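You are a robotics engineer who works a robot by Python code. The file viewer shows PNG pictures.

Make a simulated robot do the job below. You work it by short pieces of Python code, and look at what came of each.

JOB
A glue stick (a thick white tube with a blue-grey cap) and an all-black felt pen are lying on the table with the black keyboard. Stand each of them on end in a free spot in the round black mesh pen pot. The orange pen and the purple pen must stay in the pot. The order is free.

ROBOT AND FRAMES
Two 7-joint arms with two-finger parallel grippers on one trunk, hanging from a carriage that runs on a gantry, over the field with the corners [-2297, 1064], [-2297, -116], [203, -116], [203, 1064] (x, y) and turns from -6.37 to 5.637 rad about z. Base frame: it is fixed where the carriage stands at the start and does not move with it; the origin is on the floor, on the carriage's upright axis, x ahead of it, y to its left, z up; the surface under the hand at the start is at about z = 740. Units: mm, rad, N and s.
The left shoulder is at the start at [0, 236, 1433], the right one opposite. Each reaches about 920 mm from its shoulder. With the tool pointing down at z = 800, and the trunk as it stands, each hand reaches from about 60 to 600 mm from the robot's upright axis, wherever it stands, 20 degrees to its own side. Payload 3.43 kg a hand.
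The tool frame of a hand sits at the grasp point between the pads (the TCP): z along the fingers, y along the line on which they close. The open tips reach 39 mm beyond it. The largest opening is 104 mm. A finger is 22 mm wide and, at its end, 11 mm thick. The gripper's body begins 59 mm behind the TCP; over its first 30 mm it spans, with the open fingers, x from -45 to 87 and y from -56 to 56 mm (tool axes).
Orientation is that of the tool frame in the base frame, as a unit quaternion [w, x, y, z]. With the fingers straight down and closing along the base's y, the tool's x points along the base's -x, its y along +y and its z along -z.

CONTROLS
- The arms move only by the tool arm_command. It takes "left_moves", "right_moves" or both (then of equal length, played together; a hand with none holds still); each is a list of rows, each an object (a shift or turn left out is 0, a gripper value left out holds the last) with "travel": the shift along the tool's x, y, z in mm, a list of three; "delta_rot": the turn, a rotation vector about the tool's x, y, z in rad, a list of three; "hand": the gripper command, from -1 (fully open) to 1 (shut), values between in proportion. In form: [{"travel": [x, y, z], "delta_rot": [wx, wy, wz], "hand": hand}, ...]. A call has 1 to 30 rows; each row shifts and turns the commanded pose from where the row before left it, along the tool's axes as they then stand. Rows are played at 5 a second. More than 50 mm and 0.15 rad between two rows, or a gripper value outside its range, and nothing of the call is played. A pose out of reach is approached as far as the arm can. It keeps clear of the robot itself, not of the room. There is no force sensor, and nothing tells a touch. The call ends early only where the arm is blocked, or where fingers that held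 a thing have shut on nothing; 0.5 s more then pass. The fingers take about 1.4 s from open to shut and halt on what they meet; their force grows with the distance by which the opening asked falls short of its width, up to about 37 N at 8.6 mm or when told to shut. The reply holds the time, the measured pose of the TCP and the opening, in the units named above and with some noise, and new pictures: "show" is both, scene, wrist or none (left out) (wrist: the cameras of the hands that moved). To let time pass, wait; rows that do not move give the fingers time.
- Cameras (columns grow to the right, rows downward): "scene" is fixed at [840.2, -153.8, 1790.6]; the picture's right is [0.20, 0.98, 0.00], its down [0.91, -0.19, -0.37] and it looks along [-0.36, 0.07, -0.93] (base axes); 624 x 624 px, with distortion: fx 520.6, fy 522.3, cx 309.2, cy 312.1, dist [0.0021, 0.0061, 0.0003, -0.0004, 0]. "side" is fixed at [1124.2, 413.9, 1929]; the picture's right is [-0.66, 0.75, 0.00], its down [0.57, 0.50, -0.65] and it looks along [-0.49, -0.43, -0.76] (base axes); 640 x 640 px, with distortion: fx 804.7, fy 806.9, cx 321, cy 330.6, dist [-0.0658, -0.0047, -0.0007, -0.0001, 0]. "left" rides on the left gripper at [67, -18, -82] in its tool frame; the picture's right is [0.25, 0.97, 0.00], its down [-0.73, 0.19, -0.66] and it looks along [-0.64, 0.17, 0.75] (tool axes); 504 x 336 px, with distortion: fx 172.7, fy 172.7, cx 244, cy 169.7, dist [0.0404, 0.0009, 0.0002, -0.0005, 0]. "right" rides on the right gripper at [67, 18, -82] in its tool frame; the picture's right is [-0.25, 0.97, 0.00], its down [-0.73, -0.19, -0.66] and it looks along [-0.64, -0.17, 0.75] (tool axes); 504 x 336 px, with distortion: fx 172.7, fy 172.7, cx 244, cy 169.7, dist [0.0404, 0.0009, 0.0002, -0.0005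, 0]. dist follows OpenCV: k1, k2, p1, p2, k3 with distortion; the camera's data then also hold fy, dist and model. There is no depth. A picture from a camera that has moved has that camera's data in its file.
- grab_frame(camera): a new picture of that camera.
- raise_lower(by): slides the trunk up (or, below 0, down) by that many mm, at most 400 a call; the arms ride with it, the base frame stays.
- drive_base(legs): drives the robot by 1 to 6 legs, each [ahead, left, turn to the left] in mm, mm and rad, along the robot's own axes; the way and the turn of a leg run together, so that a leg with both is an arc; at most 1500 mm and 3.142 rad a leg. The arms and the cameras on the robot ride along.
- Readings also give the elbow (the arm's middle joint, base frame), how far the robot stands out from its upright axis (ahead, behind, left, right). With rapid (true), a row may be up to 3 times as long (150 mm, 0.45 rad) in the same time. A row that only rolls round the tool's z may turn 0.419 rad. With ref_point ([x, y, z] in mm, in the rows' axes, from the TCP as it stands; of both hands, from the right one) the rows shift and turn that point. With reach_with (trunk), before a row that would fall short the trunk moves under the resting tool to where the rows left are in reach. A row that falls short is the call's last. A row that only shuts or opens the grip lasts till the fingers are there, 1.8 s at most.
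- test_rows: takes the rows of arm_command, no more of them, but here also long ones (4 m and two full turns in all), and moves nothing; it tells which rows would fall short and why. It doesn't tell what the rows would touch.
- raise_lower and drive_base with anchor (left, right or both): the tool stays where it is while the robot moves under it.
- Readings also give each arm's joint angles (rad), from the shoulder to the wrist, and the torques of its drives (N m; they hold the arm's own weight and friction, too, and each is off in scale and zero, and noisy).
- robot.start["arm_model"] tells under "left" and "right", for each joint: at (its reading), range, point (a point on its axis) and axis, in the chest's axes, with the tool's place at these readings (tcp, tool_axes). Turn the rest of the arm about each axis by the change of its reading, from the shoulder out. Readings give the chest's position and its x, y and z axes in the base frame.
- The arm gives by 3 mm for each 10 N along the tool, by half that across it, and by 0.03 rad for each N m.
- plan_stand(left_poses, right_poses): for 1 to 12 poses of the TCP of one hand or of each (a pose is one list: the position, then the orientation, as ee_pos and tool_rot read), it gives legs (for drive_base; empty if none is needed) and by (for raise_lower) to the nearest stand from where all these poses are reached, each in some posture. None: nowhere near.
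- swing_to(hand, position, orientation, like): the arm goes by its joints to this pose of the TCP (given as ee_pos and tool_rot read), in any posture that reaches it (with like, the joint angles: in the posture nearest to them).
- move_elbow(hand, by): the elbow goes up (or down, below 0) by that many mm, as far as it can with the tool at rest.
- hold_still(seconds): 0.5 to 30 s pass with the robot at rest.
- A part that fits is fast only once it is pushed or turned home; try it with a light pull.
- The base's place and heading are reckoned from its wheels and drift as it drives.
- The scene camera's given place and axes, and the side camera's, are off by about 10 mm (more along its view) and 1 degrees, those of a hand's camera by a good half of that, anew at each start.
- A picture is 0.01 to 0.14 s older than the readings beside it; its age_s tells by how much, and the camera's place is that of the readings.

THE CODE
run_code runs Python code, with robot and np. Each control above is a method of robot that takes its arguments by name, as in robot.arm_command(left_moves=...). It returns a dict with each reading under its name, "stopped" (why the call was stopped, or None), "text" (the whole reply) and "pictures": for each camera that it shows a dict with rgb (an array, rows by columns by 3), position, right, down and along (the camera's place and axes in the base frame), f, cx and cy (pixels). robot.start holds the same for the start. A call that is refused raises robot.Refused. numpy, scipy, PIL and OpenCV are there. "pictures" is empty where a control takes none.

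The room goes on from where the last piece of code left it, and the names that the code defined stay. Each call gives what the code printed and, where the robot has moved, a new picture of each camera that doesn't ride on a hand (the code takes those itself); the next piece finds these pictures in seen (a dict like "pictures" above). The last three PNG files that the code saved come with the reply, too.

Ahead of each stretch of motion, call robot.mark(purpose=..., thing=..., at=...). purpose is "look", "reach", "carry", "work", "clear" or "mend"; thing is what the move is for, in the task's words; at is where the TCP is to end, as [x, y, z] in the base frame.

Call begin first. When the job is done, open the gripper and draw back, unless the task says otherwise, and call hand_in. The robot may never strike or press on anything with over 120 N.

Request:
begin()

```text
The code runs in /workdir/runs/start0.
time_s: 0.0
left_ee_pos: [464.8, 103.1, 1057.5]
left_tool_rot: [0.0, 0.0, 1.0, 0.0]
left_finger_gap: 103.9
left_joint angles: [-0.279, 0.209, 0.176, 1.642, 1.946, 2.752, 2.225]
left_joint torques: [1.48, 16.0, 16.85, 7.54, 0.2, 0.35, -0.01]
left_elbow: [125.4, 202.3, 1143.2]
right_ee_pos: [334.7, -223.5, 1098.3]
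right_tool_rot: [-0.001, 0.0, 1.0, 0.0]
right_finger_gap: 103.8
right_joint angles: [-0.037, -0.695, 1.033, 1.723, 1.847, 2.861, 1.883]
right_joint torques: [0.17, 5.7, 10.26, 6.02, -0.05, 0.07, 0.16]
right_elbow: [-16.4, -234.0, 1167.4]
trunk travel left (down, up): [-446.0, 194.0]
robot x, y, heading: [0.5, 0.8, 0.001]
stands out: [528.0, 179.0, 324.0, 309.0]
chest position: [0.8, -0.7, 1432.3]
chest axes: [[1.0, 0.0, 0.0], [0.0, 1.0, 0.0], [0.0, 0.0, 1.0]]
at 0 s; pictures: scene, side
```

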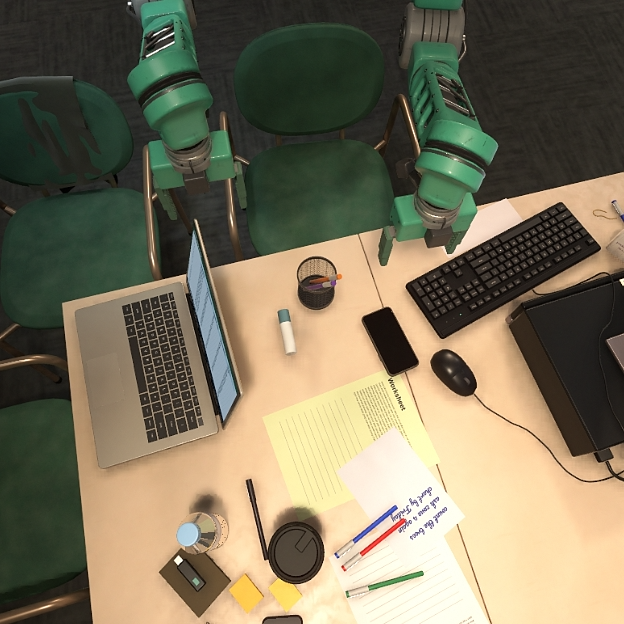

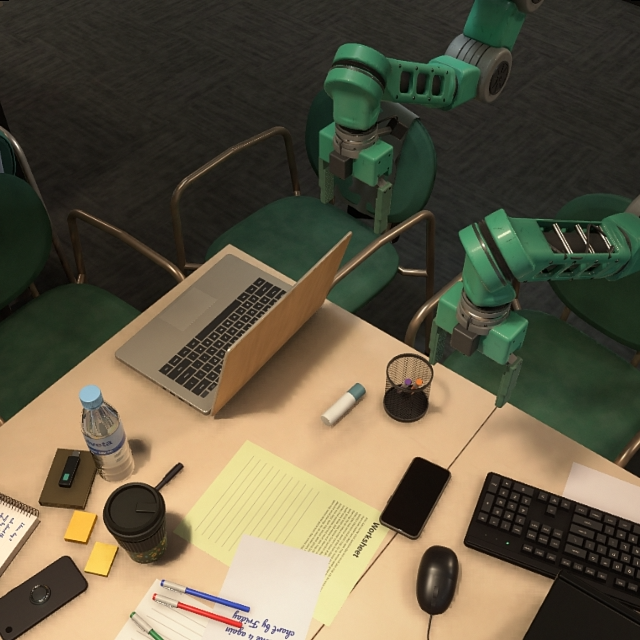

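```python
import numpy as np, cv2, json
from PIL import Image
s=robot.start
print(s.keys())
print(s['arm_model'])
for k,v in s['pictures'].items():
    print(k,{a:b for a,b in v.items() if a!='rgb'})
def crop(p,box,sc,name):
    im=Image.fromarray(p['rgb']).crop(box); im=im.resize((im.width*sc,im.height*sc),Image.BICUBIC); im.save(name)
P0=s['pictures']
crop(P0['scene'],(250,230,370,370),7,'a.png')
crop(P0['side'],(300,330,460,450),6,'b.png')
crop(P0['scene'],(160,460,340,620),5,'c.png')
```

```text
dict_keys(['stopped', 'text', 'time_s', 'left_ee_pos', 'left_tool_rot', 'left_finger_gap', 'left_joint angles', 'left_joint torques', 'left_elbow', 'right_ee_pos', 'right_tool_rot', 'right_finger_gap', 'right_joint angles', 'right_joint torques', 'right_elbow', 'trunk travel left (down, up)', 'robot x, y, heading', 'stands out', 'chest position', 'chest axes', 'pictures', 'arm_model'])
{'left': {'at': [-0.27855, 0.21014, 0.17698, 1.64288, 1.94674, 2.75186, 2.22512], 'range': [[-1.8675, 1.8675], [-1.15192, 2.16421], [-0.45379, 1.65806], [0.03491, 2.56563], [-2.86234, 2.86234], [-2.86234, 2.86234], [-3.00197, 3.00197]], 'point': [[0.0, 235.9, 102.8], [0.0, 235.9, 0.0], [32.4, 226.6, -158.1], [124.5, 200.3, -293.7], [244.4, 166.0, -273.9], [465.1, 102.9, -160.4], [465.1, 102.9, -230.4]], 'axis': [[0.0, 0.0, 1.0], [-0.275, -0.9614, 0.0], [-0.275, -0.9614, 0.0], [-0.275, -0.9614, 0.0], [-0.8618, 0.2465, -0.4433], [-0.6869, 0.5271, 0.5003], [0.0002, -0.0001, 1.0]], 'slides': [False, False, False, False, False, False, False], 'tcp': [465.1, 102.9, -374.9], 'tool_axes': [[-1.0, 0.0002, 0.0002], [0.0002, 1.0, 0.0001], [-0.0002, 0.0001, -1.0]]}, 'right': {'at': [-0.03648, -0.69482, 1.03271, 1.72264, 1.84726, 2.86007, 1.88373], 'range': [[-1.8675, 1.8675], [-1.15192, 2.16421], [-0.45379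, 1.65806], [0.03491, 2.56563], [-2.86234, 2.86234], [-2.86234, 2.86234], [-3.00197, 3.00197]], 'point': [[0.0, -235.9, 102.8], [0.0, -235.9, 0.0], [-103.5, -239.7, -124.2], [-14.5, -236.4, -264.3], [109.4, -231.9, -240.7], [335.2, -223.7, -120.2], [335.3, -223.7, -190.2]], 'axis': [[0.0, 0.0, -1.0], [0.0364, -0.9993, 0.0], [0.0364, -0.9993, 0.0], [0.0364, -0.9993, 0.0], [0.8818, 0.0322, 0.4705], [0.8241, 0.2665, -0.4998], [0.0004, 0.0003, -1.0]], 'slides': [False, False, False, False, False, False, False], 'tcp': [335.3, -223.6, -334.7], 'tool_axes': [[-1.0, 0.0002, -0.0004], [0.0002, 1.0, 0.0003], [0.0004, 0.0003, -1.0]]}}
scene {'position': array([ 840.2, -153.8, 1790.6]), 'right': array([0.2011, 0.9796, 0.    ]), 'down': array([ 0.9109, -0.187 , -0.3678]), 'along': array([-0.3603,  0.074 , -0.9299]), 'f': 520.6, 'cx': 309.2, 'cy': 312.1, 'fy': 522.3, 'dist': array([ 0.0021,  0.0061,  0.0003, -0.0004,  0.    ]), 'model': 'radial', 'age_s': 0.129}
right {'position': array([ 268.8, -205. , 1181.8]), 'right': array([2.543e-01, 9.671e-01, 7.000e-04]), 'down': array([ 0.7287, -0.1921,  0.6574]), 'along': array([ 0.6358, -0.1667, -0.7535]), 'f': 172.7, 'cx': 244.0, 'cy': 169.7, 'fy': 172.7, 'dist': array([ 0.0404,  0.0009,  0.0002, -0.0005,  0.    ]), 'model': 'radial', 'age_s': 0.12}
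left {'position': array([ 398.3,   85.4, 1140.3]), 'right': array([-0.2522,  0.9676,  0.0012]), 'down': array([0.7293, 0.1892, 0.6575]), 'along': array([ 0.6361,  0.1667, -0.7534]), 'f': 172.7, 'cx': 244.0, 'cy': 169.7, 'fy': 172.7, 'dist': array([ 0.0404,  0.0009,  0.0002, -0.0005,  0.    ]), 'model': 'radial', 'age_s': 0.117}
side {'position': array([1124.2,  413.9, 1929. ]), 'right': array([-0.6585,  0.7526,  0.    ]), 'down': array([ 0.5701,  0.4989, -0.6527]), 'along': array([-0.4912, -0.4298, -0.7576]), 'f': 804.7, 'cx': 321.0, 'cy': 330.6, 'fy': 806.9, 'dist': array([-0.0658, -0.0047, -0.0007, -0.0001,  0.    ]), 'model': 'radial', 'age_s': 0.111}
at 0 s; pictures: a.png, b.png, c.png
```

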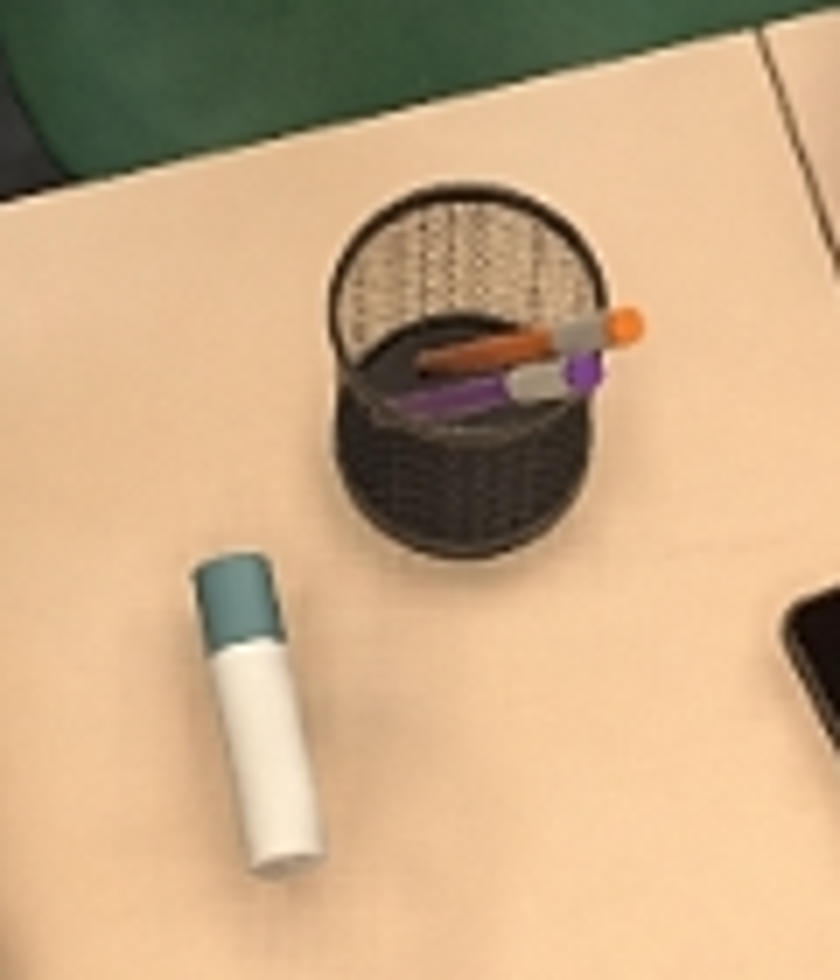

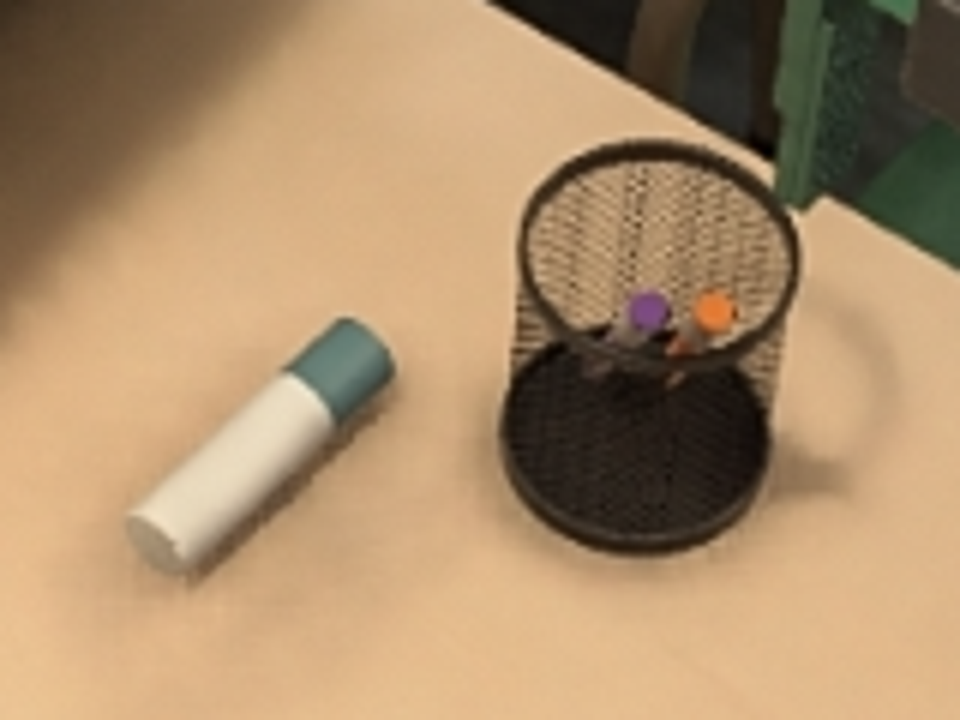

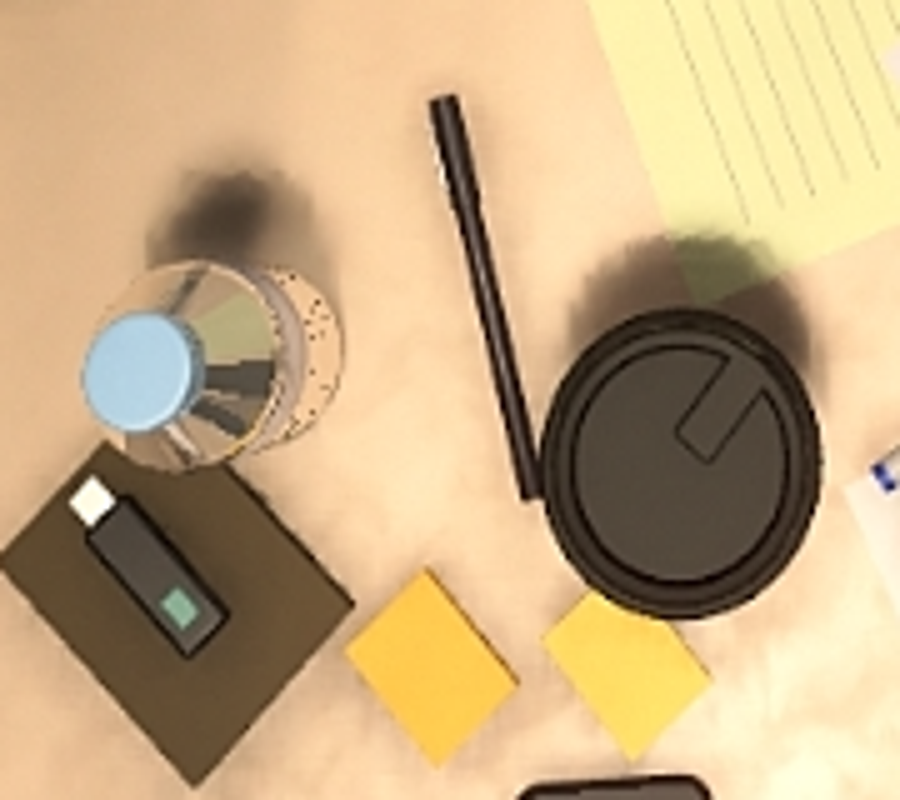

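```python
crop(P0['left'],(0,0,504,336),2,'a.png')
crop(P0['right'],(0,0,504,336),2,'b.png')
crop(P0['side'],(50,370,230,590),5,'c.png')
```

```text
at 0 s; pictures: a.png, b.png, c.png
```

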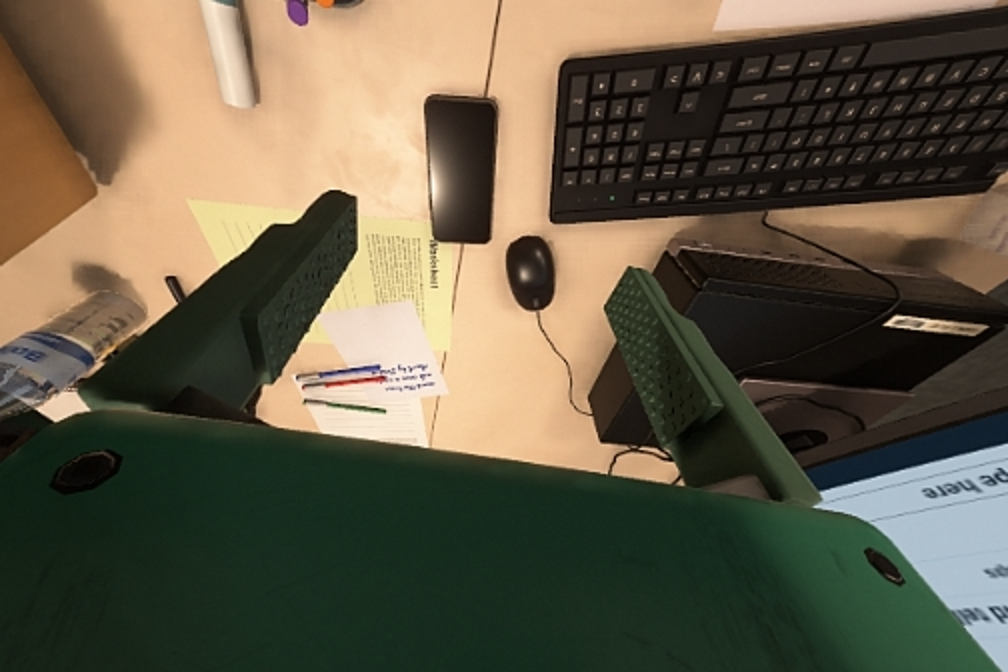

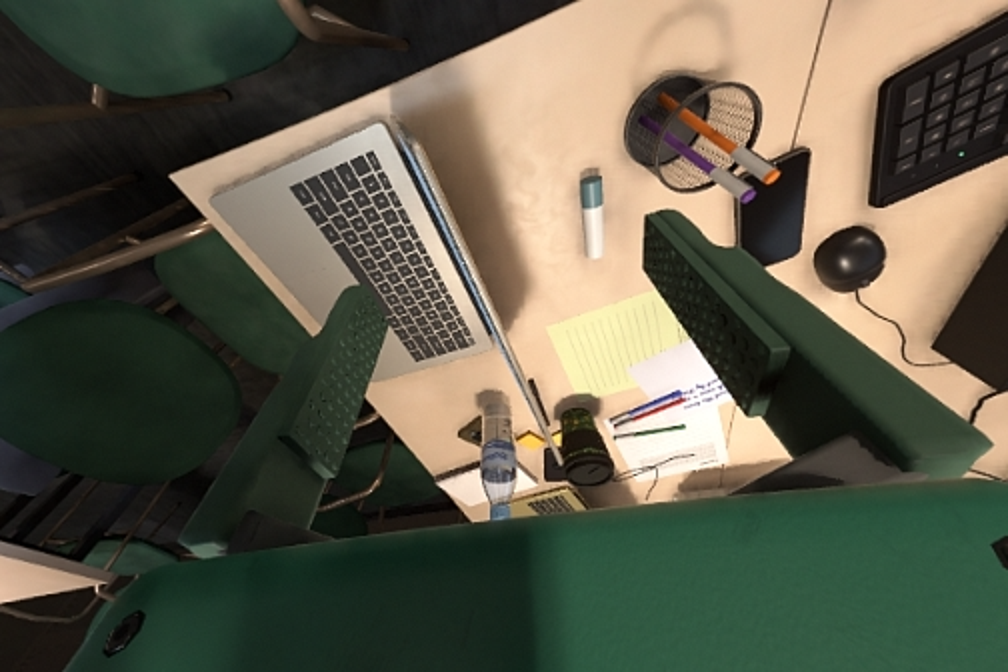

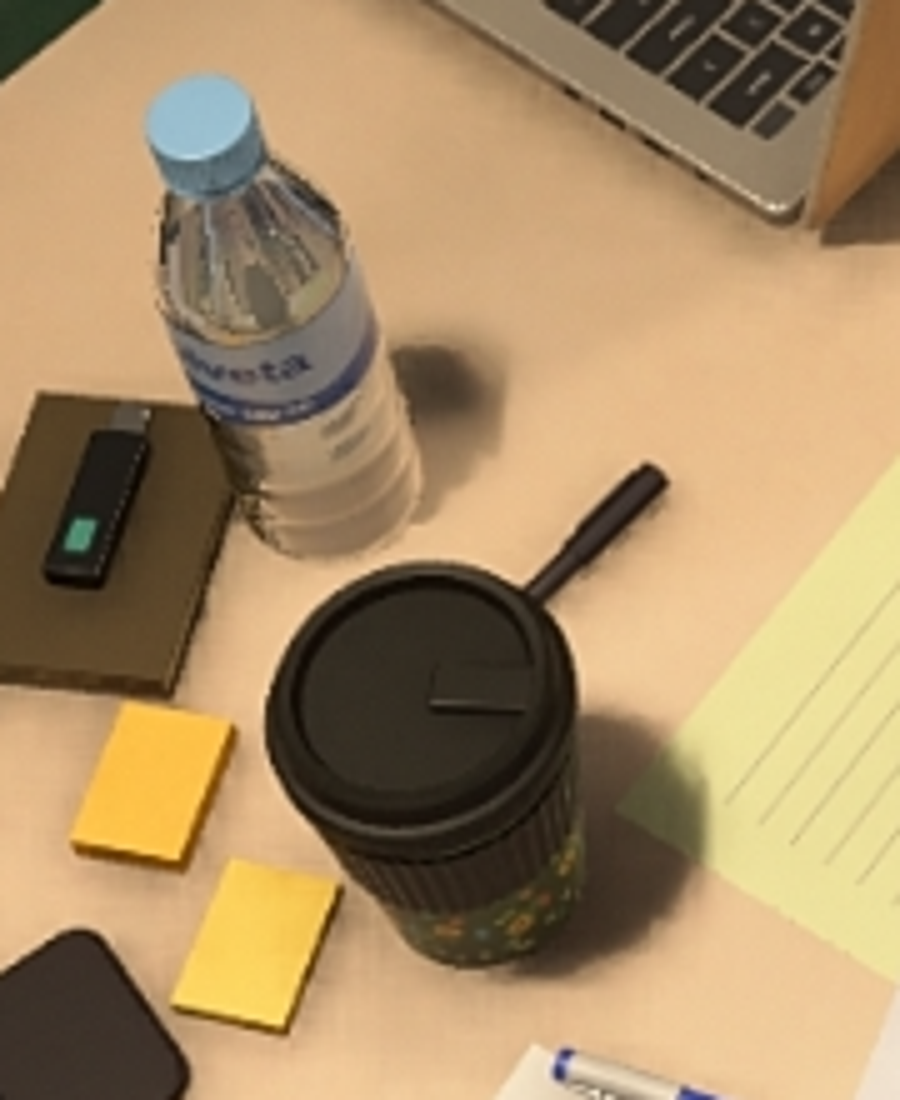

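```python
from scipy.spatial.transform import Rotation as Rot
from scipy.optimize import least_squares
np.set_printoptions(precision=3,suppress=True,linewidth=150)
def KD(p): return np.array([[p['f'],0,p['cx']],[0,p.get('fy',p['f']),p['cy']],[0,0,1.]]),np.array(p['dist'],float)
def RM(p): return np.array([p['right'],p['down'],p['along']],float).T
def ray(p,uv):
    K,D=KD(p); n=cv2.undistortPoints(np.array([[uv]],float),K,D)[0,0]
    d=RM(p)@np.array([n[0],n[1],1]); return np.array(p['position'],float),d/np.linalg.norm(d)
def onz(p,uv,z):
    o,d=ray(p,uv); return o+d*(z-o[2])/d[2]
def proj(p,X):
    X=np.atleast_2d(np.array(X,float)); K,D=KD(p); c=(X-np.array(p['position']))@RM(p)
    return cv2.projectPoints(c,np.zeros(3),np.zeros(3),K,D)[0][:,0]
def tri(obs):
    A=np.zeros((3,3));b=np.zeros(3);rs=[ray(p,uv) for p,uv in obs]
    for o,d in rs:
        M=np.eye(3)-np.outer(d,d);A+=M;b+=M@o
    X=np.linalg.solve(A,b)
    return X,[round(float(np.linalg.norm(np.cross(X-o,d))),1) for o,d in rs]
S,D_,L,R_=P0['scene'],P0['side'],P0['left'],P0['right']
def c2(box,sc,x,y): return (box[0]+(x+.5)/sc-.5, box[1]+(y+.5)/sc-.5)
sa=lambda x,y:c2((250,230),7,x,y); db=lambda x,y:c2((300,330),6,x,y); sc_=lambda x,y:c2((160,460),5,x,y); dc=lambda x,y:c2((50,370),5,x,y); h=lambda x,y:c2((0,0),2,x,y)
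F={
'orange top':{'scene':sa(626,326),'side':db(714,311),'right':h(771,177)},
'purple top':{'scene':sa(584,373),'side':db(649,311),'right':h(749,197),'left':h(298,17)},
'rim c':{'scene':sa(468,312),'side':db(659,256)},
'glue white end':{'scene':sa(288,863),'side':db(154,544),'right':h(594,255),'left':h(239,102)},
'glue cap end':{'scene':sa(229,564),'side':db(367,345),'right':h(591,180)},
'pen cap end':{'scene':sc_(443,97),'side':dc(656,473),'right':h(531,379),'left':h(170,278)},
'bottle top':{'scene':sc_(139,371),'side':dc(201,118)},
'cup top':{'scene':sc_(681,463),'side':dc(421,691)},
'cup notch':{'scene':sc_(711,463),'side':dc(431,704)},
'postit1a':{'scene':sc_(427,568),'side':dc(234,722)},
'postit1b':{'scene':sc_(345,650),'side':dc(127,702)},
'postit2':{'scene':sc_(633,762),'side':dc(172,1003)},
'yellow corner':{'scene':(263,417),'side':(247,440),'right':h(546,326),'left':h(187,199)},
'lid top near':{'scene':(196,219),'side':(351,232)},
'lid top far':{'scene':(241,394),'side':(227,350)},
'table corner':{'scene':(62,303),'side':(229,244),'right':h(168,175)},
}
for k,v in F.items(): print(k,*tri([(P0[c],uv) for c,uv in v.items()]), tri([(P0[c],v[c]) for c in ('scene','side')]))
print(onz(S,sc_(443,97),745),onz(S,sc_(533,499),745))
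```

```text
orange top [416.845  -0.617 866.252] [7.3, 7.7, 2.9] (array([405.589,  -2.594, 847.453]), [5.4, 5.4])
purple top [426.803 -15.964 866.893] [7.7, 8.5, 5.3, 5.7] (array([416.504, -17.223, 845.48 ]), [5.6, 5.6])
rim c [373.974 -41.74  808.653] [5.3, 5.3] (array([373.974, -41.74 , 808.653]), [5.3, 5.3])
glue white end [ 513.578 -121.816  747.614] [6.5, 9.1, 8.2, 7.2] (array([ 505.51 , -124.108,  726.426]), [5.9, 5.9])
glue cap end [ 418.955 -119.794  749.396] [7.2, 10.0, 4.4] (array([ 404.447, -123.981,  723.559]), [5.8, 5.8])
pen cap end [ 742.559 -249.261  742.658] [6.8, 8.1, 7.3, 6.4] (array([ 740.006, -252.705,  727.557]), [6.5, 6.5])
bottle top [ 817.269 -333.202  941.345] [7.3, 7.3] (array([ 817.269, -333.202,  941.345]), [7.3, 7.3])
cup top [ 878.847 -181.852  851.851] [7.4, 7.4] (array([ 878.847, -181.852,  851.851]), [7.4, 7.4])
cup notch [ 880.889 -172.3    858.696] [6.9, 6.9] (array([ 880.889, -172.3  ,  858.696]), [6.9, 6.9])
postit1a [ 900.115 -282.767  736.675] [6.8, 6.8] (array([ 900.115, -282.767,  736.675]), [6.8, 6.8])
postit1b [ 919.708 -315.252  737.387] [7.3, 7.3] (array([ 919.708, -315.252,  737.387]), [7.3, 7.3])
postit2 [ 975.589 -220.89   735.314] [6.9, 6.9] (array([ 975.589, -220.89 ,  735.314]), [6.9, 6.9])
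yellow corner [ 629.949 -202.652  735.797] [6.5, 8.8, 7.7, 7.0] (array([ 625.863, -204.844,  719.627]), [6.5, 6.5])
lid top near [ 282.8   -255.564  948.161] [4.7, 4.7] (array([ 282.8  , -255.564,  948.161]), [4.7, 4.7])
lid top far [ 629.178 -221.381  960.72 ] [6.5, 6.5] (array([ 629.178, -221.381,  960.72 ]), [6.5, 6.5])
table corner [ 298.642 -589.781  737.316] [6.8, 14.0, 8.2] (array([ 271.66 , -613.392,  690.355]), [6.6, 6.6])
[ 747.383 -254.012  745.   ] [ 891.221 -243.935  745.   ]
at 0 s; pictures: none, as the robot has not moved
```

```python
def avg(cam,n=6):
    ps=[robot.grab_frame(camera=cam)['pictures'][cam] for i in range(n)]
    p=dict(ps[0]); p['rgb']=np.mean([q['rgb'].astype(float) for q in ps],0).round().astype(np.uint8)
    for k in ('position','right','down','along'): p[k]=np.mean([q[k] for q in ps],0)
    return p
A0={c:avg(c) for c in ('scene','side','left','right')}
for c in ('left','right'): print({a:b for a,b in A0[c].items() if a!='rgb'})
r=robot.grab_frame(camera='scene'); print(r['text'])
crop(A0['scene'],(130,110,270,240),7,'a.png')
crop(A0['scene'],(360,170,500,290),7,'b.png')
crop(A0['side'],(300,110,420,250),7,'c.png')
```

```text
{'position': array([ 398.3,   85.4, 1140.3]), 'right': array([-0.252,  0.968,  0.001]), 'down': array([0.729, 0.189, 0.657]), 'along': array([ 0.636,  0.167, -0.753]), 'f': 172.7, 'cx': 244.0, 'cy': 169.7, 'fy': 172.7, 'dist': array([ 0.04 ,  0.001,  0.   , -0.001,  0.   ]), 'model': 'radial', 'age_s': 0.117}
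{'position': array([ 268.8, -205. , 1181.8]), 'right': array([0.254, 0.967, 0.001]), 'down': array([ 0.729, -0.192,  0.657]), 'along': array([ 0.636, -0.167, -0.753]), 'f': 172.7, 'cx': 244.0, 'cy': 169.7, 'fy': 172.7, 'dist': array([ 0.04 ,  0.001,  0.   , -0.001,  0.   ]), 'model': 'radial', 'age_s': 0.12}
taken
at 0 s; pictures: a.png, b.png, c.png
```

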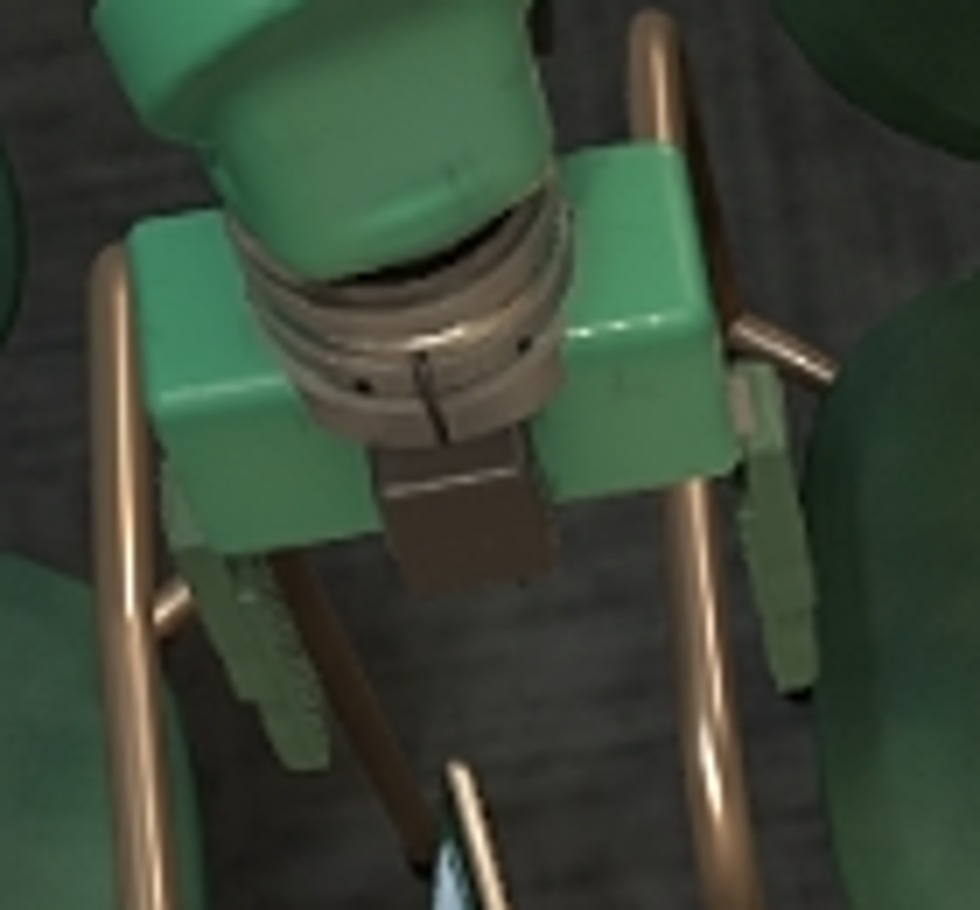

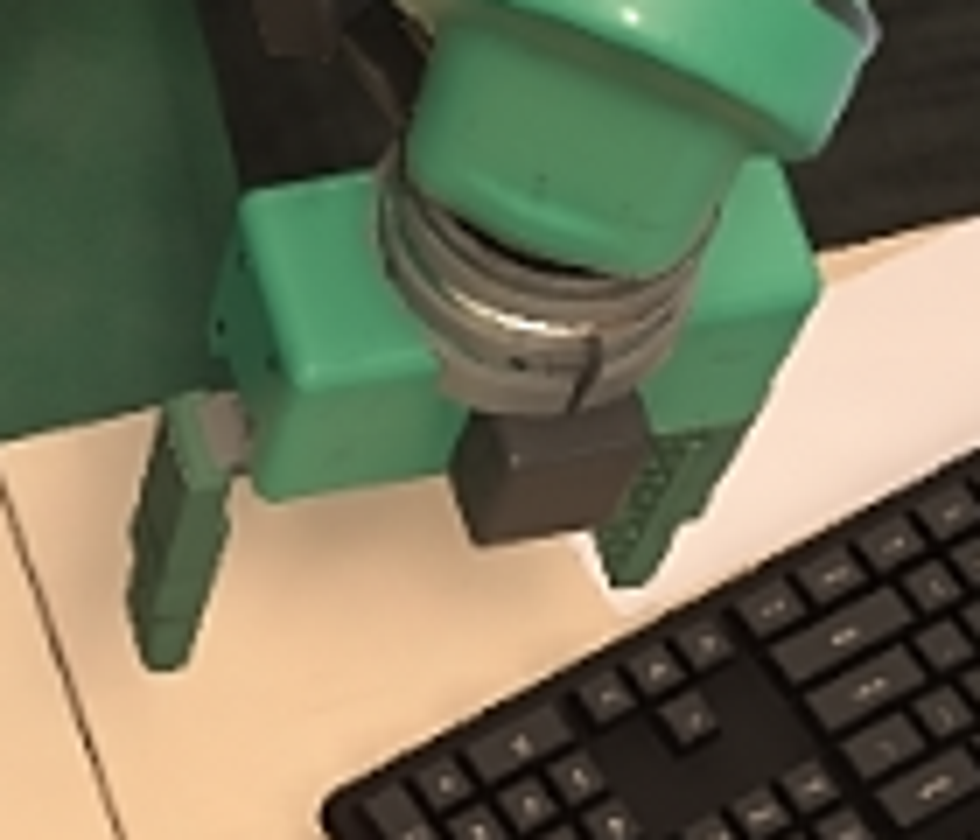

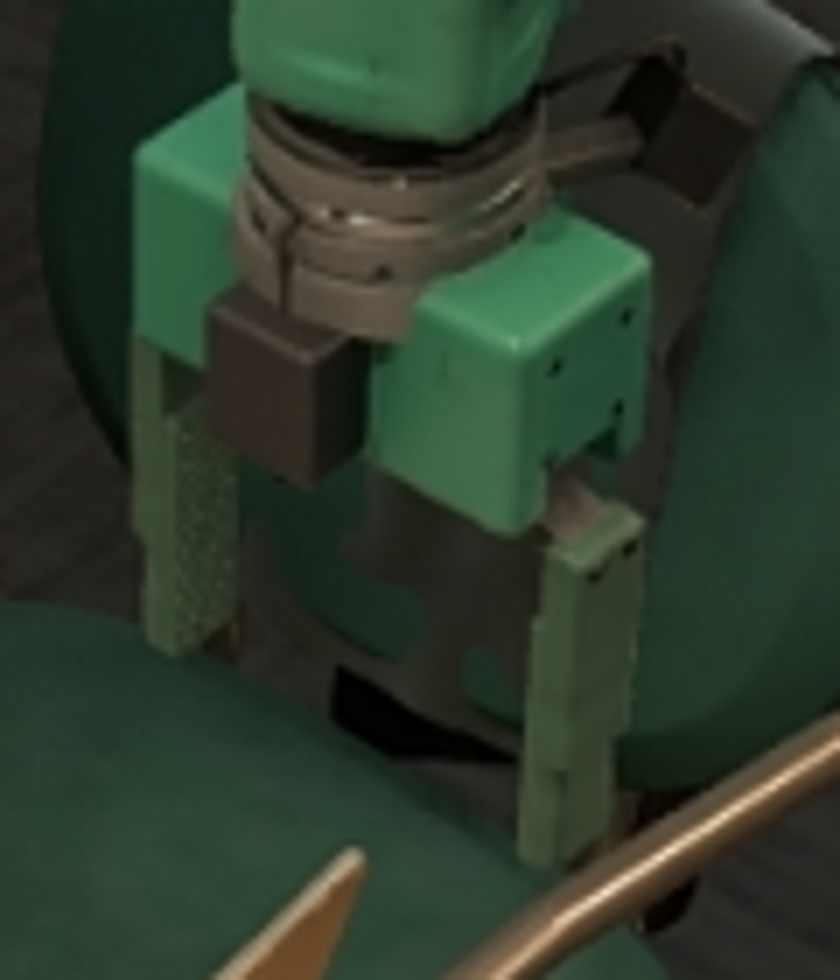

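```python
crop(A0['side'],(410,270,550,420),7,'a.png')
crop(A0['right'],(230,20,450,240),5,'b.png')
crop(A0['left'],(70,0,350,230),4,'c.png')
for hnd in ('left','right'):
    t=np.array(s[hnd+'_ee_pos'])
    for sy in (-1,1):
        X=t+[11,sy*57.5,-39]
        print(hnd,sy,proj(S,X),proj(D_,X))
```

```text
left -1 [[382.726 260.582]] [[424.193 358.835]]
left 1 [[449.211 248.219]] [[490.614 401.283]]
right -1 [[171.707 215.05 ]] [[314.798 196.598]]
right 1 [[241.534 202.928]] [[368.464 227.24 ]]
at 0 s; pictures: a.png, b.png, c.png
```

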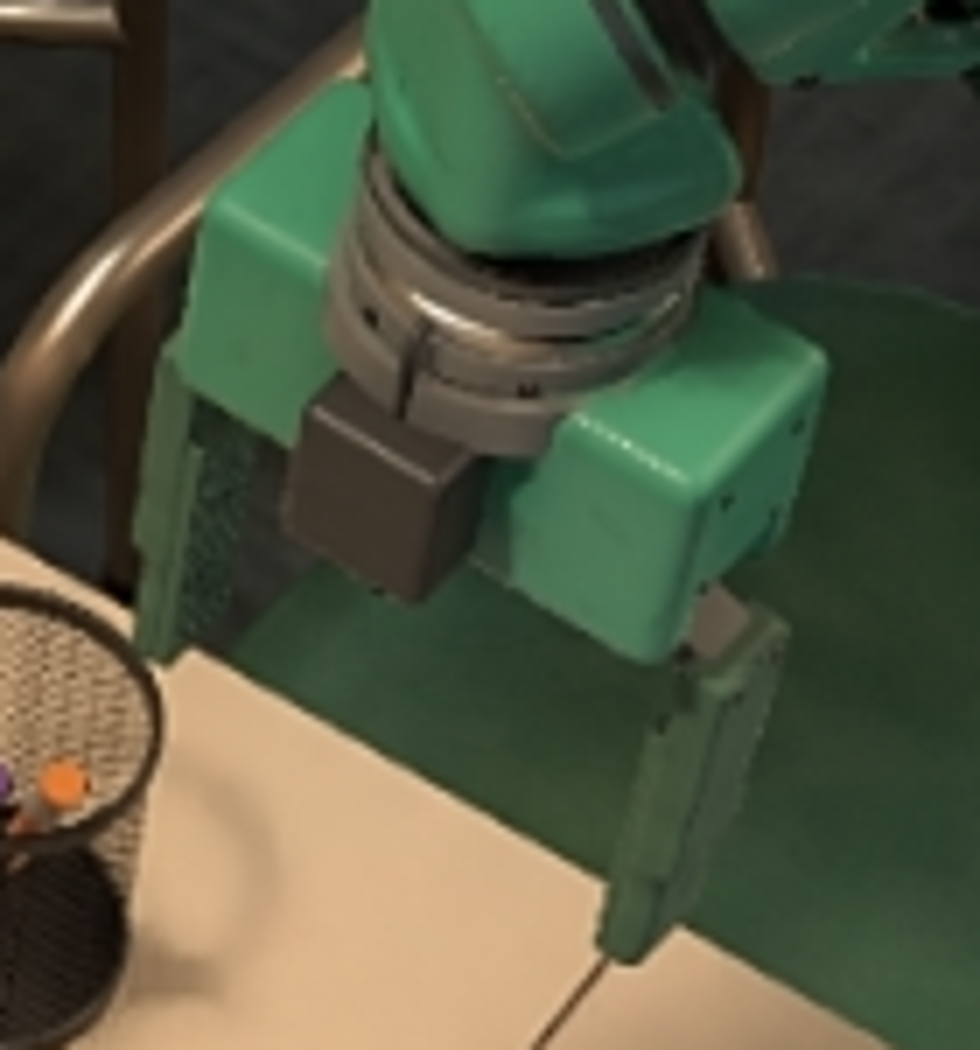

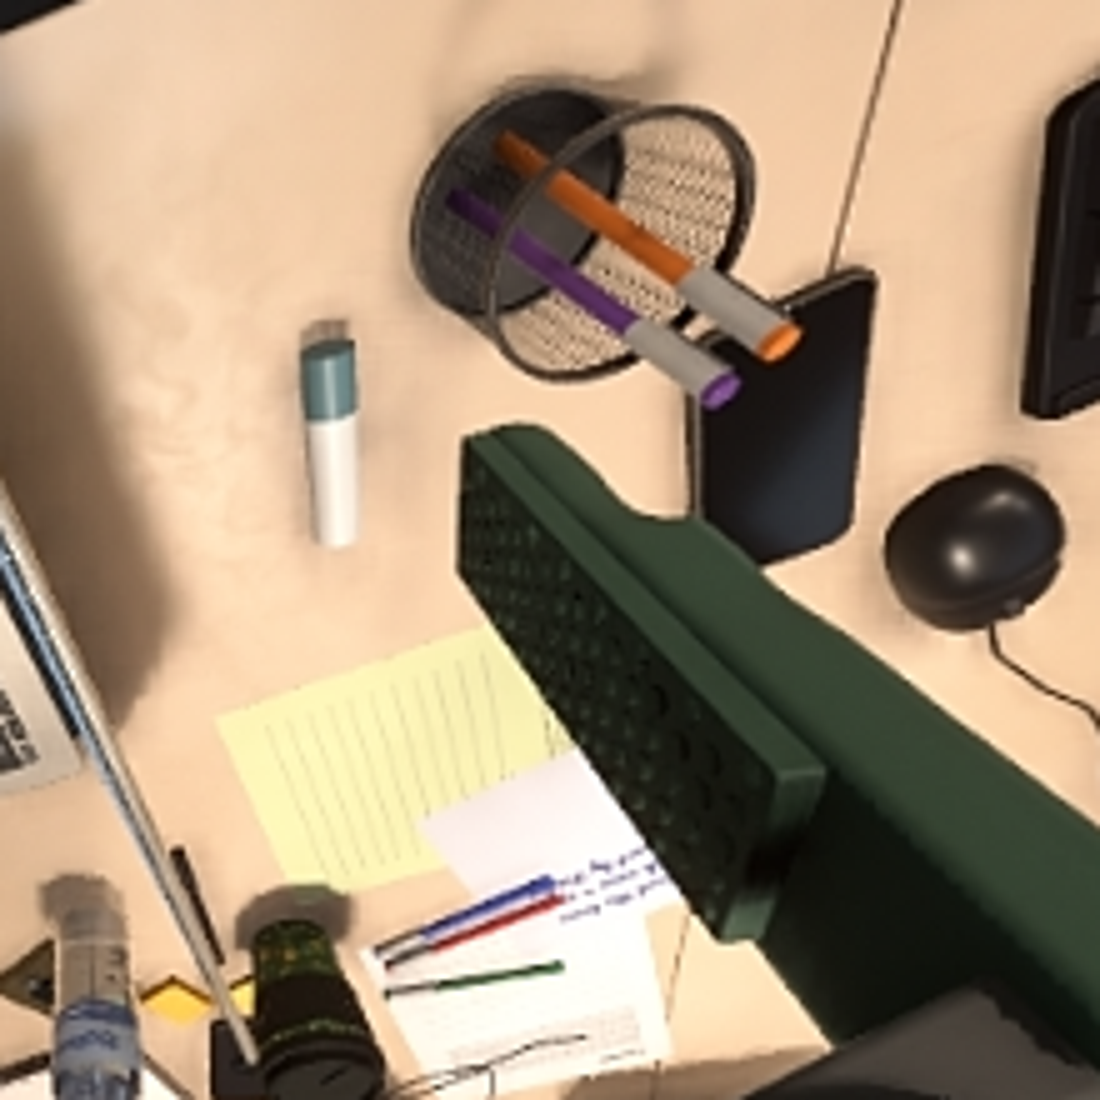

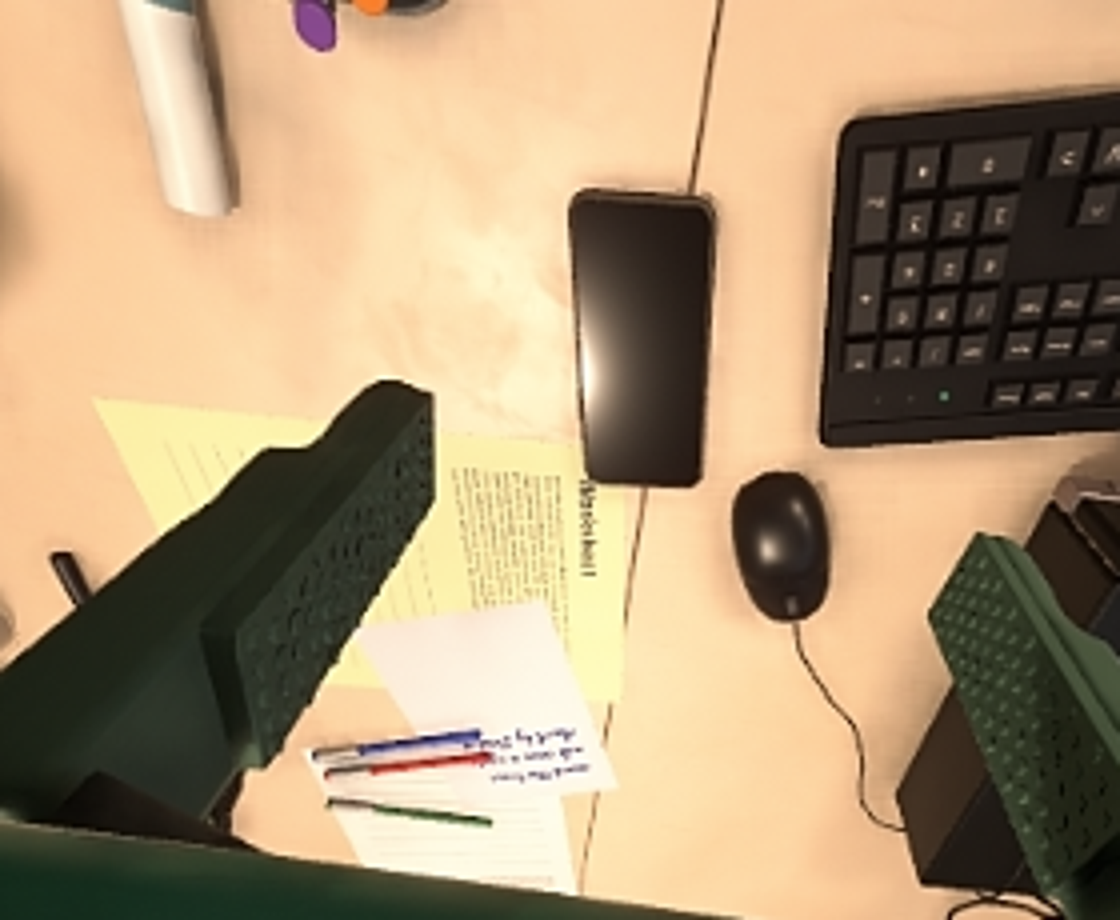

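```python
crop(A0['scene'],(240,290,490,610),4,'a.png')
crop(A0['side'],(140,400,480,640),4,'b.png')
```

```text
at 0 s; pictures: a.png, b.png
```

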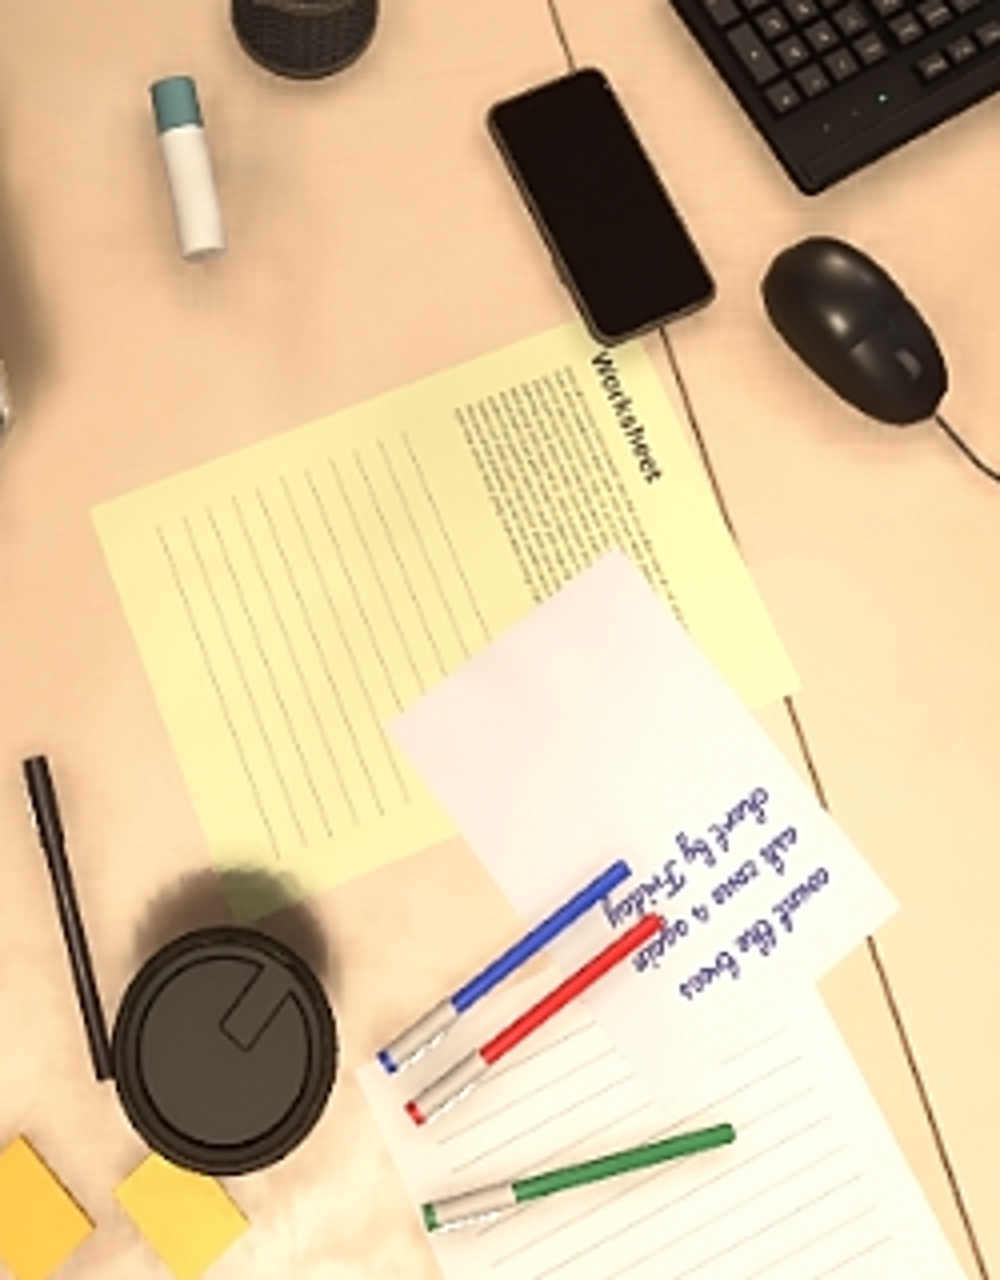

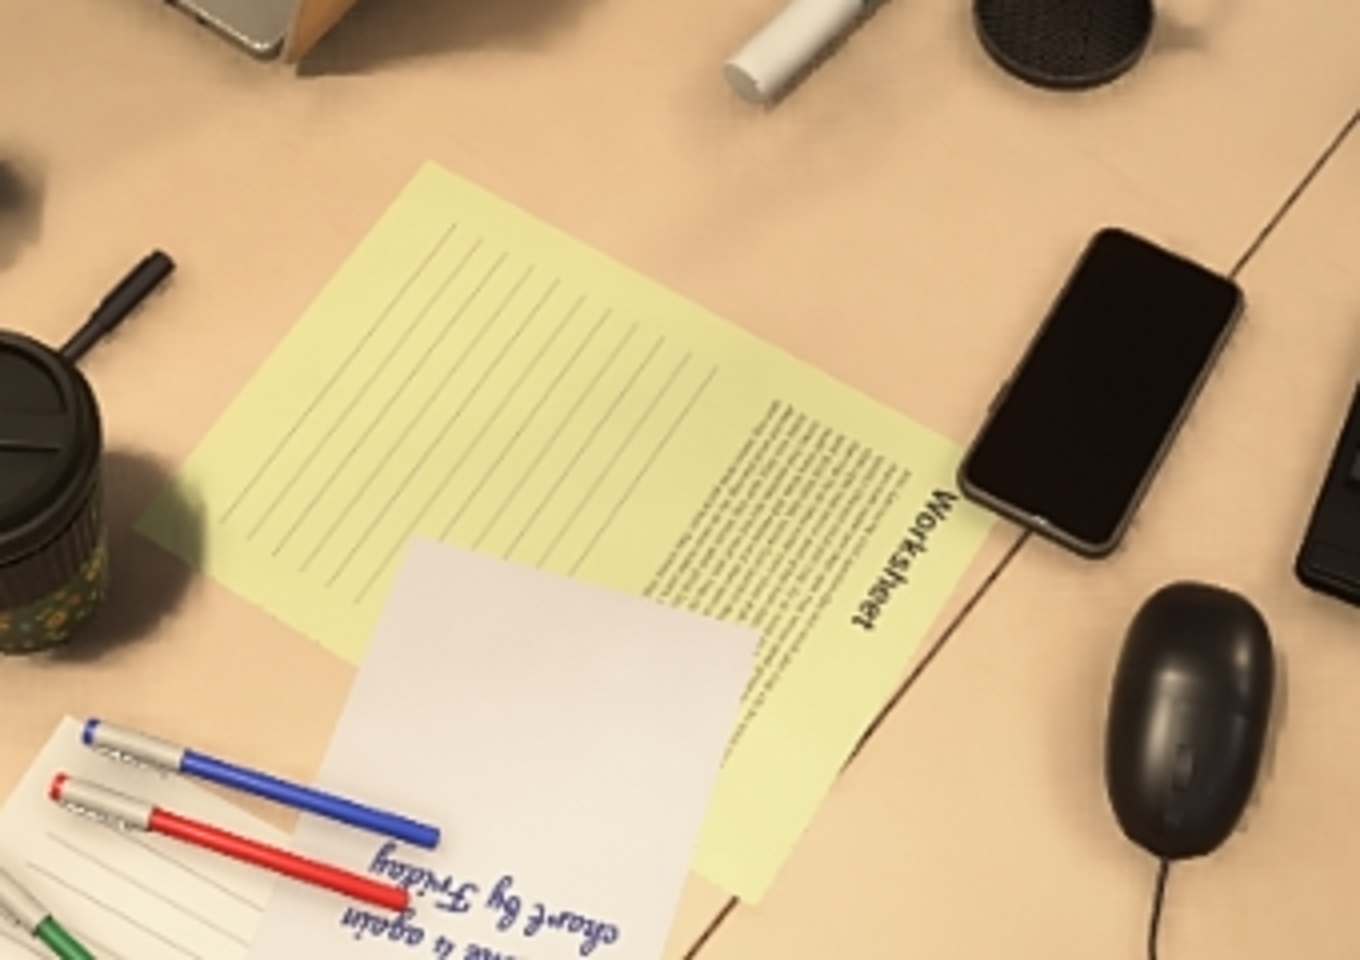

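```python
s4=lambda x,y:c2((240,290),4,x,y); d4=lambda x,y:c2((140,400),4,x,y); r5=lambda x,y:c2((230,20),5,x,y); l4=lambda x,y:c2((70,0),4,x,y)
PIC={c:(c,A0[c]) for c in A0}
F={
'orange top':({'scene':sa(626,326),'side':db(714,311),'right':r5(779,342)},None),
'purple top':({'scene':sa(584,373),'side':db(649,311),'right':r5(721,391),'left':l4(316,27)},None),
'rim c':({'scene':sa(468,312),'side':db(659,256)},None),
'glue white end':({'scene':sa(288,863),'side':db(154,544)},None),
'pen cap end':({'scene':sc_(443,97),'side':dc(656,473),'right':r5(178,848),'left':l4(61,553)},5.5),
'bottle top':({'scene':sc_(139,371),'side':dc(201,118)},None),
'cup notch':({'scene':sc_(711,463),'side':dc(431,704)},None),
'postit1a':({'scene':sc_(427,568),'side':dc(234,722)},None),
'postit1b':({'scene':sc_(345,650),'side':dc(127,702)},None),
'postit2':({'scene':sc_(633,762),'side':dc(172,1003)},None),
'y1':({'scene':s4(89,511),'side':d4(429,158),'right':r5(215,718),'left':l4(93,398)},0),
'y2':({'scene':s4(803,688),'side':d4(755,906),'left':l4(620,703)},0),
'y3':({'side':d4(131,526),'scene':s4(238,929)},0),
'w1':({'scene':s4(388,724),'side':d4(413,535),'right':r5(419,821)},0),
'w2':({'scene':s4(617,548),'side':d4(763,632),'left':l4(546,602)},0),
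'w3':({'scene':s4(902,907),'left':l4(619,788)},0),
'w4':({'scene':s4(354,1071),'side':d4(68,714),'left':l4(303,748),'right':r5(360,949)},0),
'blue end':({'scene':s4(628,867),'side':d4(439,838),'left':l4(481,735),'right':r5(553,881)},5),
'green end':({'scene':s4(735,1132),'left':l4(492,822),'right':r5(565,964)},5),
'led':({'scene':s4(882,98),'left':l4(944,396),'right':h(961,154),'side':(507.5,543)},None),
'lid top near':({'scene':c2((130,110),7,457,764),'side':c2((300,110),7,357,849)},None),
'table corner':({'scene':(62,303),'side':(229,244),'right':h(168,175)},0),
}
KN=[] # known points
tl=np.array(s['left_ee_pos']);tr=np.array(s['right_ee_pos'])
KN+=[('scene',c2((130,110),7,305,770),tr+[10,-57,-39]),('scene',c2((130,110),7,798,690),tr+[10,57,-39]),
('scene',c2((360,170),7,163,670),tl+[10,-57,-39]),('scene',c2((360,170),7,630,587),tl+[10,57,-39]),
('side',c2((300,110),7,160,654),tr+[10,-57,-39]),('side',c2((300,110),7,535,864),tr+[10,57,-39]),
('side',c2((410,270),7,150,657),tl+[10,-57,-39]),('side',c2((410,270),7,614,957),tl+[10,57,-39])]
CAMS=['scene','side','left','right']
def corr(p,e):
    q=dict(p); M=RM(p); q['position']=np.array(p['position'])+M@e[:3]; M2=M@Rot.from_rotvec(e[3:]).as_matrix()
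    q['right'],q['down'],q['along']=M2.T; return q
def BA(verbose=True):
    names=list(F); X0=[tri([(PIC[c][1],uv) for c,uv in F[n][0].items()])[0] for n in names]
    def un(x): return {c:x[6*i:6*i+6]*[1,1,1,.001,.001,.001] for i,c in enumerate(CAMS)},x[24],x[25:].reshape(-1,3)
    def res(x,pr=False):
        E,z0,X=un(x); C={k:corr(p,E[c]) for k,(c,p) in PIC.items()}; r=[]
        for c in CAMS:
            f=1 if c in('scene','side') else .55
            r+=list(E[c]/(f*np.array([7,7,12,.012,.012,.012])))
        r.append((z0-740)/4)
        for n,Xi in zip(names,X):
            rr=[(proj(C[c],Xi)[0]-uv) for c,uv in F[n][0].items()]
            r+=list(np.ravel(rr)/.5)
            if F[n][1] is not None: r.append((Xi[2]-z0-F[n][1])/.6)
            if pr: print(n,Xi.round(1),np.round(np.ravel(rr),1))
        for c,uv,Xk in KN:
            rr=proj(C[c],Xk)[0]-uv; r+=list(rr/1.0)
            if pr: print(c,rr)
        return np.array(r)
    o=least_squares(res,np.r_[np.zeros(24),740,np.ravel(X0)],loss='soft_l1',f_scale=2)
    res(o.x,verbose); E,z0,X=un(o.x); print(E,z0); return E,z0,dict(zip(names,X))
E,z0,XP=BA()
C={c:corr(A0[c],E[c]) for c in CAMS}
for hnd,t in(('right',tr),('left',tl)):
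  for sy in(-1,1):
    for sx in(-11,11): print(hnd,sy,sx,proj(A0[hnd],t+[sx,sy*52,-39]),proj(C[hnd],t+[sx,sy*52,-39]))
print(r5(462,438),r5(457,570),l4(433,394),l4(436,500),l4(978,535),l4(929,615))
```

```text
orange top [411.5  -7.8 870.6] [-0.2  0.1  0.2  0.   0.   0.1]
purple top [423.3 -21.9 870.5] [ 0.1  0.  -0.1 -0.2 -0.1 -0.   0.1 -0. ]
rim c [381.9 -46.2 835.4] [-0.   0.1  0.1 -0.1]
glue white end [ 510.5 -126.8  753.1] [-0.   0.2  0.1 -0.1]
pen cap end [ 740.2 -253.6  747.3] [-0.2  0.1  0.4 -0.1 -0.1  0.3  0.   0.2]
bottle top [ 817.5 -334.3  953.2] [ 0.  -0.1 -0.1  0. ]
cup notch [ 879.6 -174.2  870.5] [ 0.  -0.1 -0.1  0. ]
postit1a [ 898.5 -283.6  751.5] [-0.1  0.2  0.2 -0. ]
postit1b [ 918.1 -315.9  751.6] [ 0.  -0.1 -0.1  0. ]
postit2 [ 973.1 -222.1  748.1] [ 0. -0. -0.  0.]
y1 [ 627.5 -208.2  742. ] [ 0.  -0.3 -0.2  0.3 -0.  -0.2 -0.1  0. ]
y2 [782.5 119.1 741.9] [-0.1  0.2  0.1 -0.1  0.3 -0. ]
y3 [ 833.7 -172.3  742. ] [-0.   0.3 -0.2 -0.2]
w1 [759.2 -83.6 742.1] [-0.2  0.5  0.7  0.1 -0.6 -0. ]
w2 [698.3  48.6 742. ] [ 0.4 -0.4 -0.3  0.3 -0.4 -0.5]
w3 [886.7 136.3 741.9] [ 0.  -0.  -0.1 -0. ]
w4 [ 903.8 -130.6  741.9] [ 0.4 -0.  -0.  -0.1 -0.2 -0.  -0.4  0. ]
blue end [844.   13.7 746.9] [ 0.1 -0.1 -0.2 -0.  -0.1  0.1  0.3 -0.3]
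green end [961.5  31.6 746.8] [-0.2 -0.1  0.3  0.3 -0.   0.4]
led [497.5 247.1 753.3] [ 0.1  0.1 -0.   0.1  0.1 -0.3 -0.2 -0. ]
lid top near [ 297.6 -256.   980. ] [-0.  0.  0. -0.]
table corner [ 295.1 -596.2  741.9] [-0.  -0.1 -0.1 -0.2  0.2 -0. ]
scene [ 0.396 -0.021]
scene [-1.109 -0.391]
scene [0.609 0.071]
scene [-0.447 -0.122]
side [ 0.098 -0.318]
side [-0.535 -0.077]
side [0.352 0.658]
side [-0.181 -0.097]
{'scene': array([-1.014, -4.689, -2.935,  0.004, -0.   , -0.003]), 'side': array([-3.501,  7.301, -3.236,  0.012, -0.005, -0.005]), 'left': array([-0.747,  2.611, -2.756, -0.006, -0.006, -0.007]), 'right': array([-5.219, -4.137,  0.57 ,  0.003,  0.001,  0.001])} 741.9243188990889
right -1 -11 [[175.951 135.903]] [[182.19  141.499]]
right -1 11 [[188.737 157.281]] [[194.379 162.424]]
right 1 -11 [[310.43  102.267]] [[318.03  108.356]]
right 1 11 [[310.536 130.02 ]] [[317.374 135.571]]
left -1 -11 [[175.786 103.301]] [[179.817  99.499]]
left -1 11 [[175.933 131.034]] [[179.57  126.977]]
left 1 -11 [[310.819 136.576]] [[311.939 133.27 ]]
left 1 11 [[298.208 157.923]] [[299.3   154.494]]
(322.0, 107.2) (321.0, 133.6) (177.875, 98.125) (178.625, 124.625) (314.125, 133.375) (301.875, 153.375)
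at 0 s; pictures: none, as the robot has not moved
```

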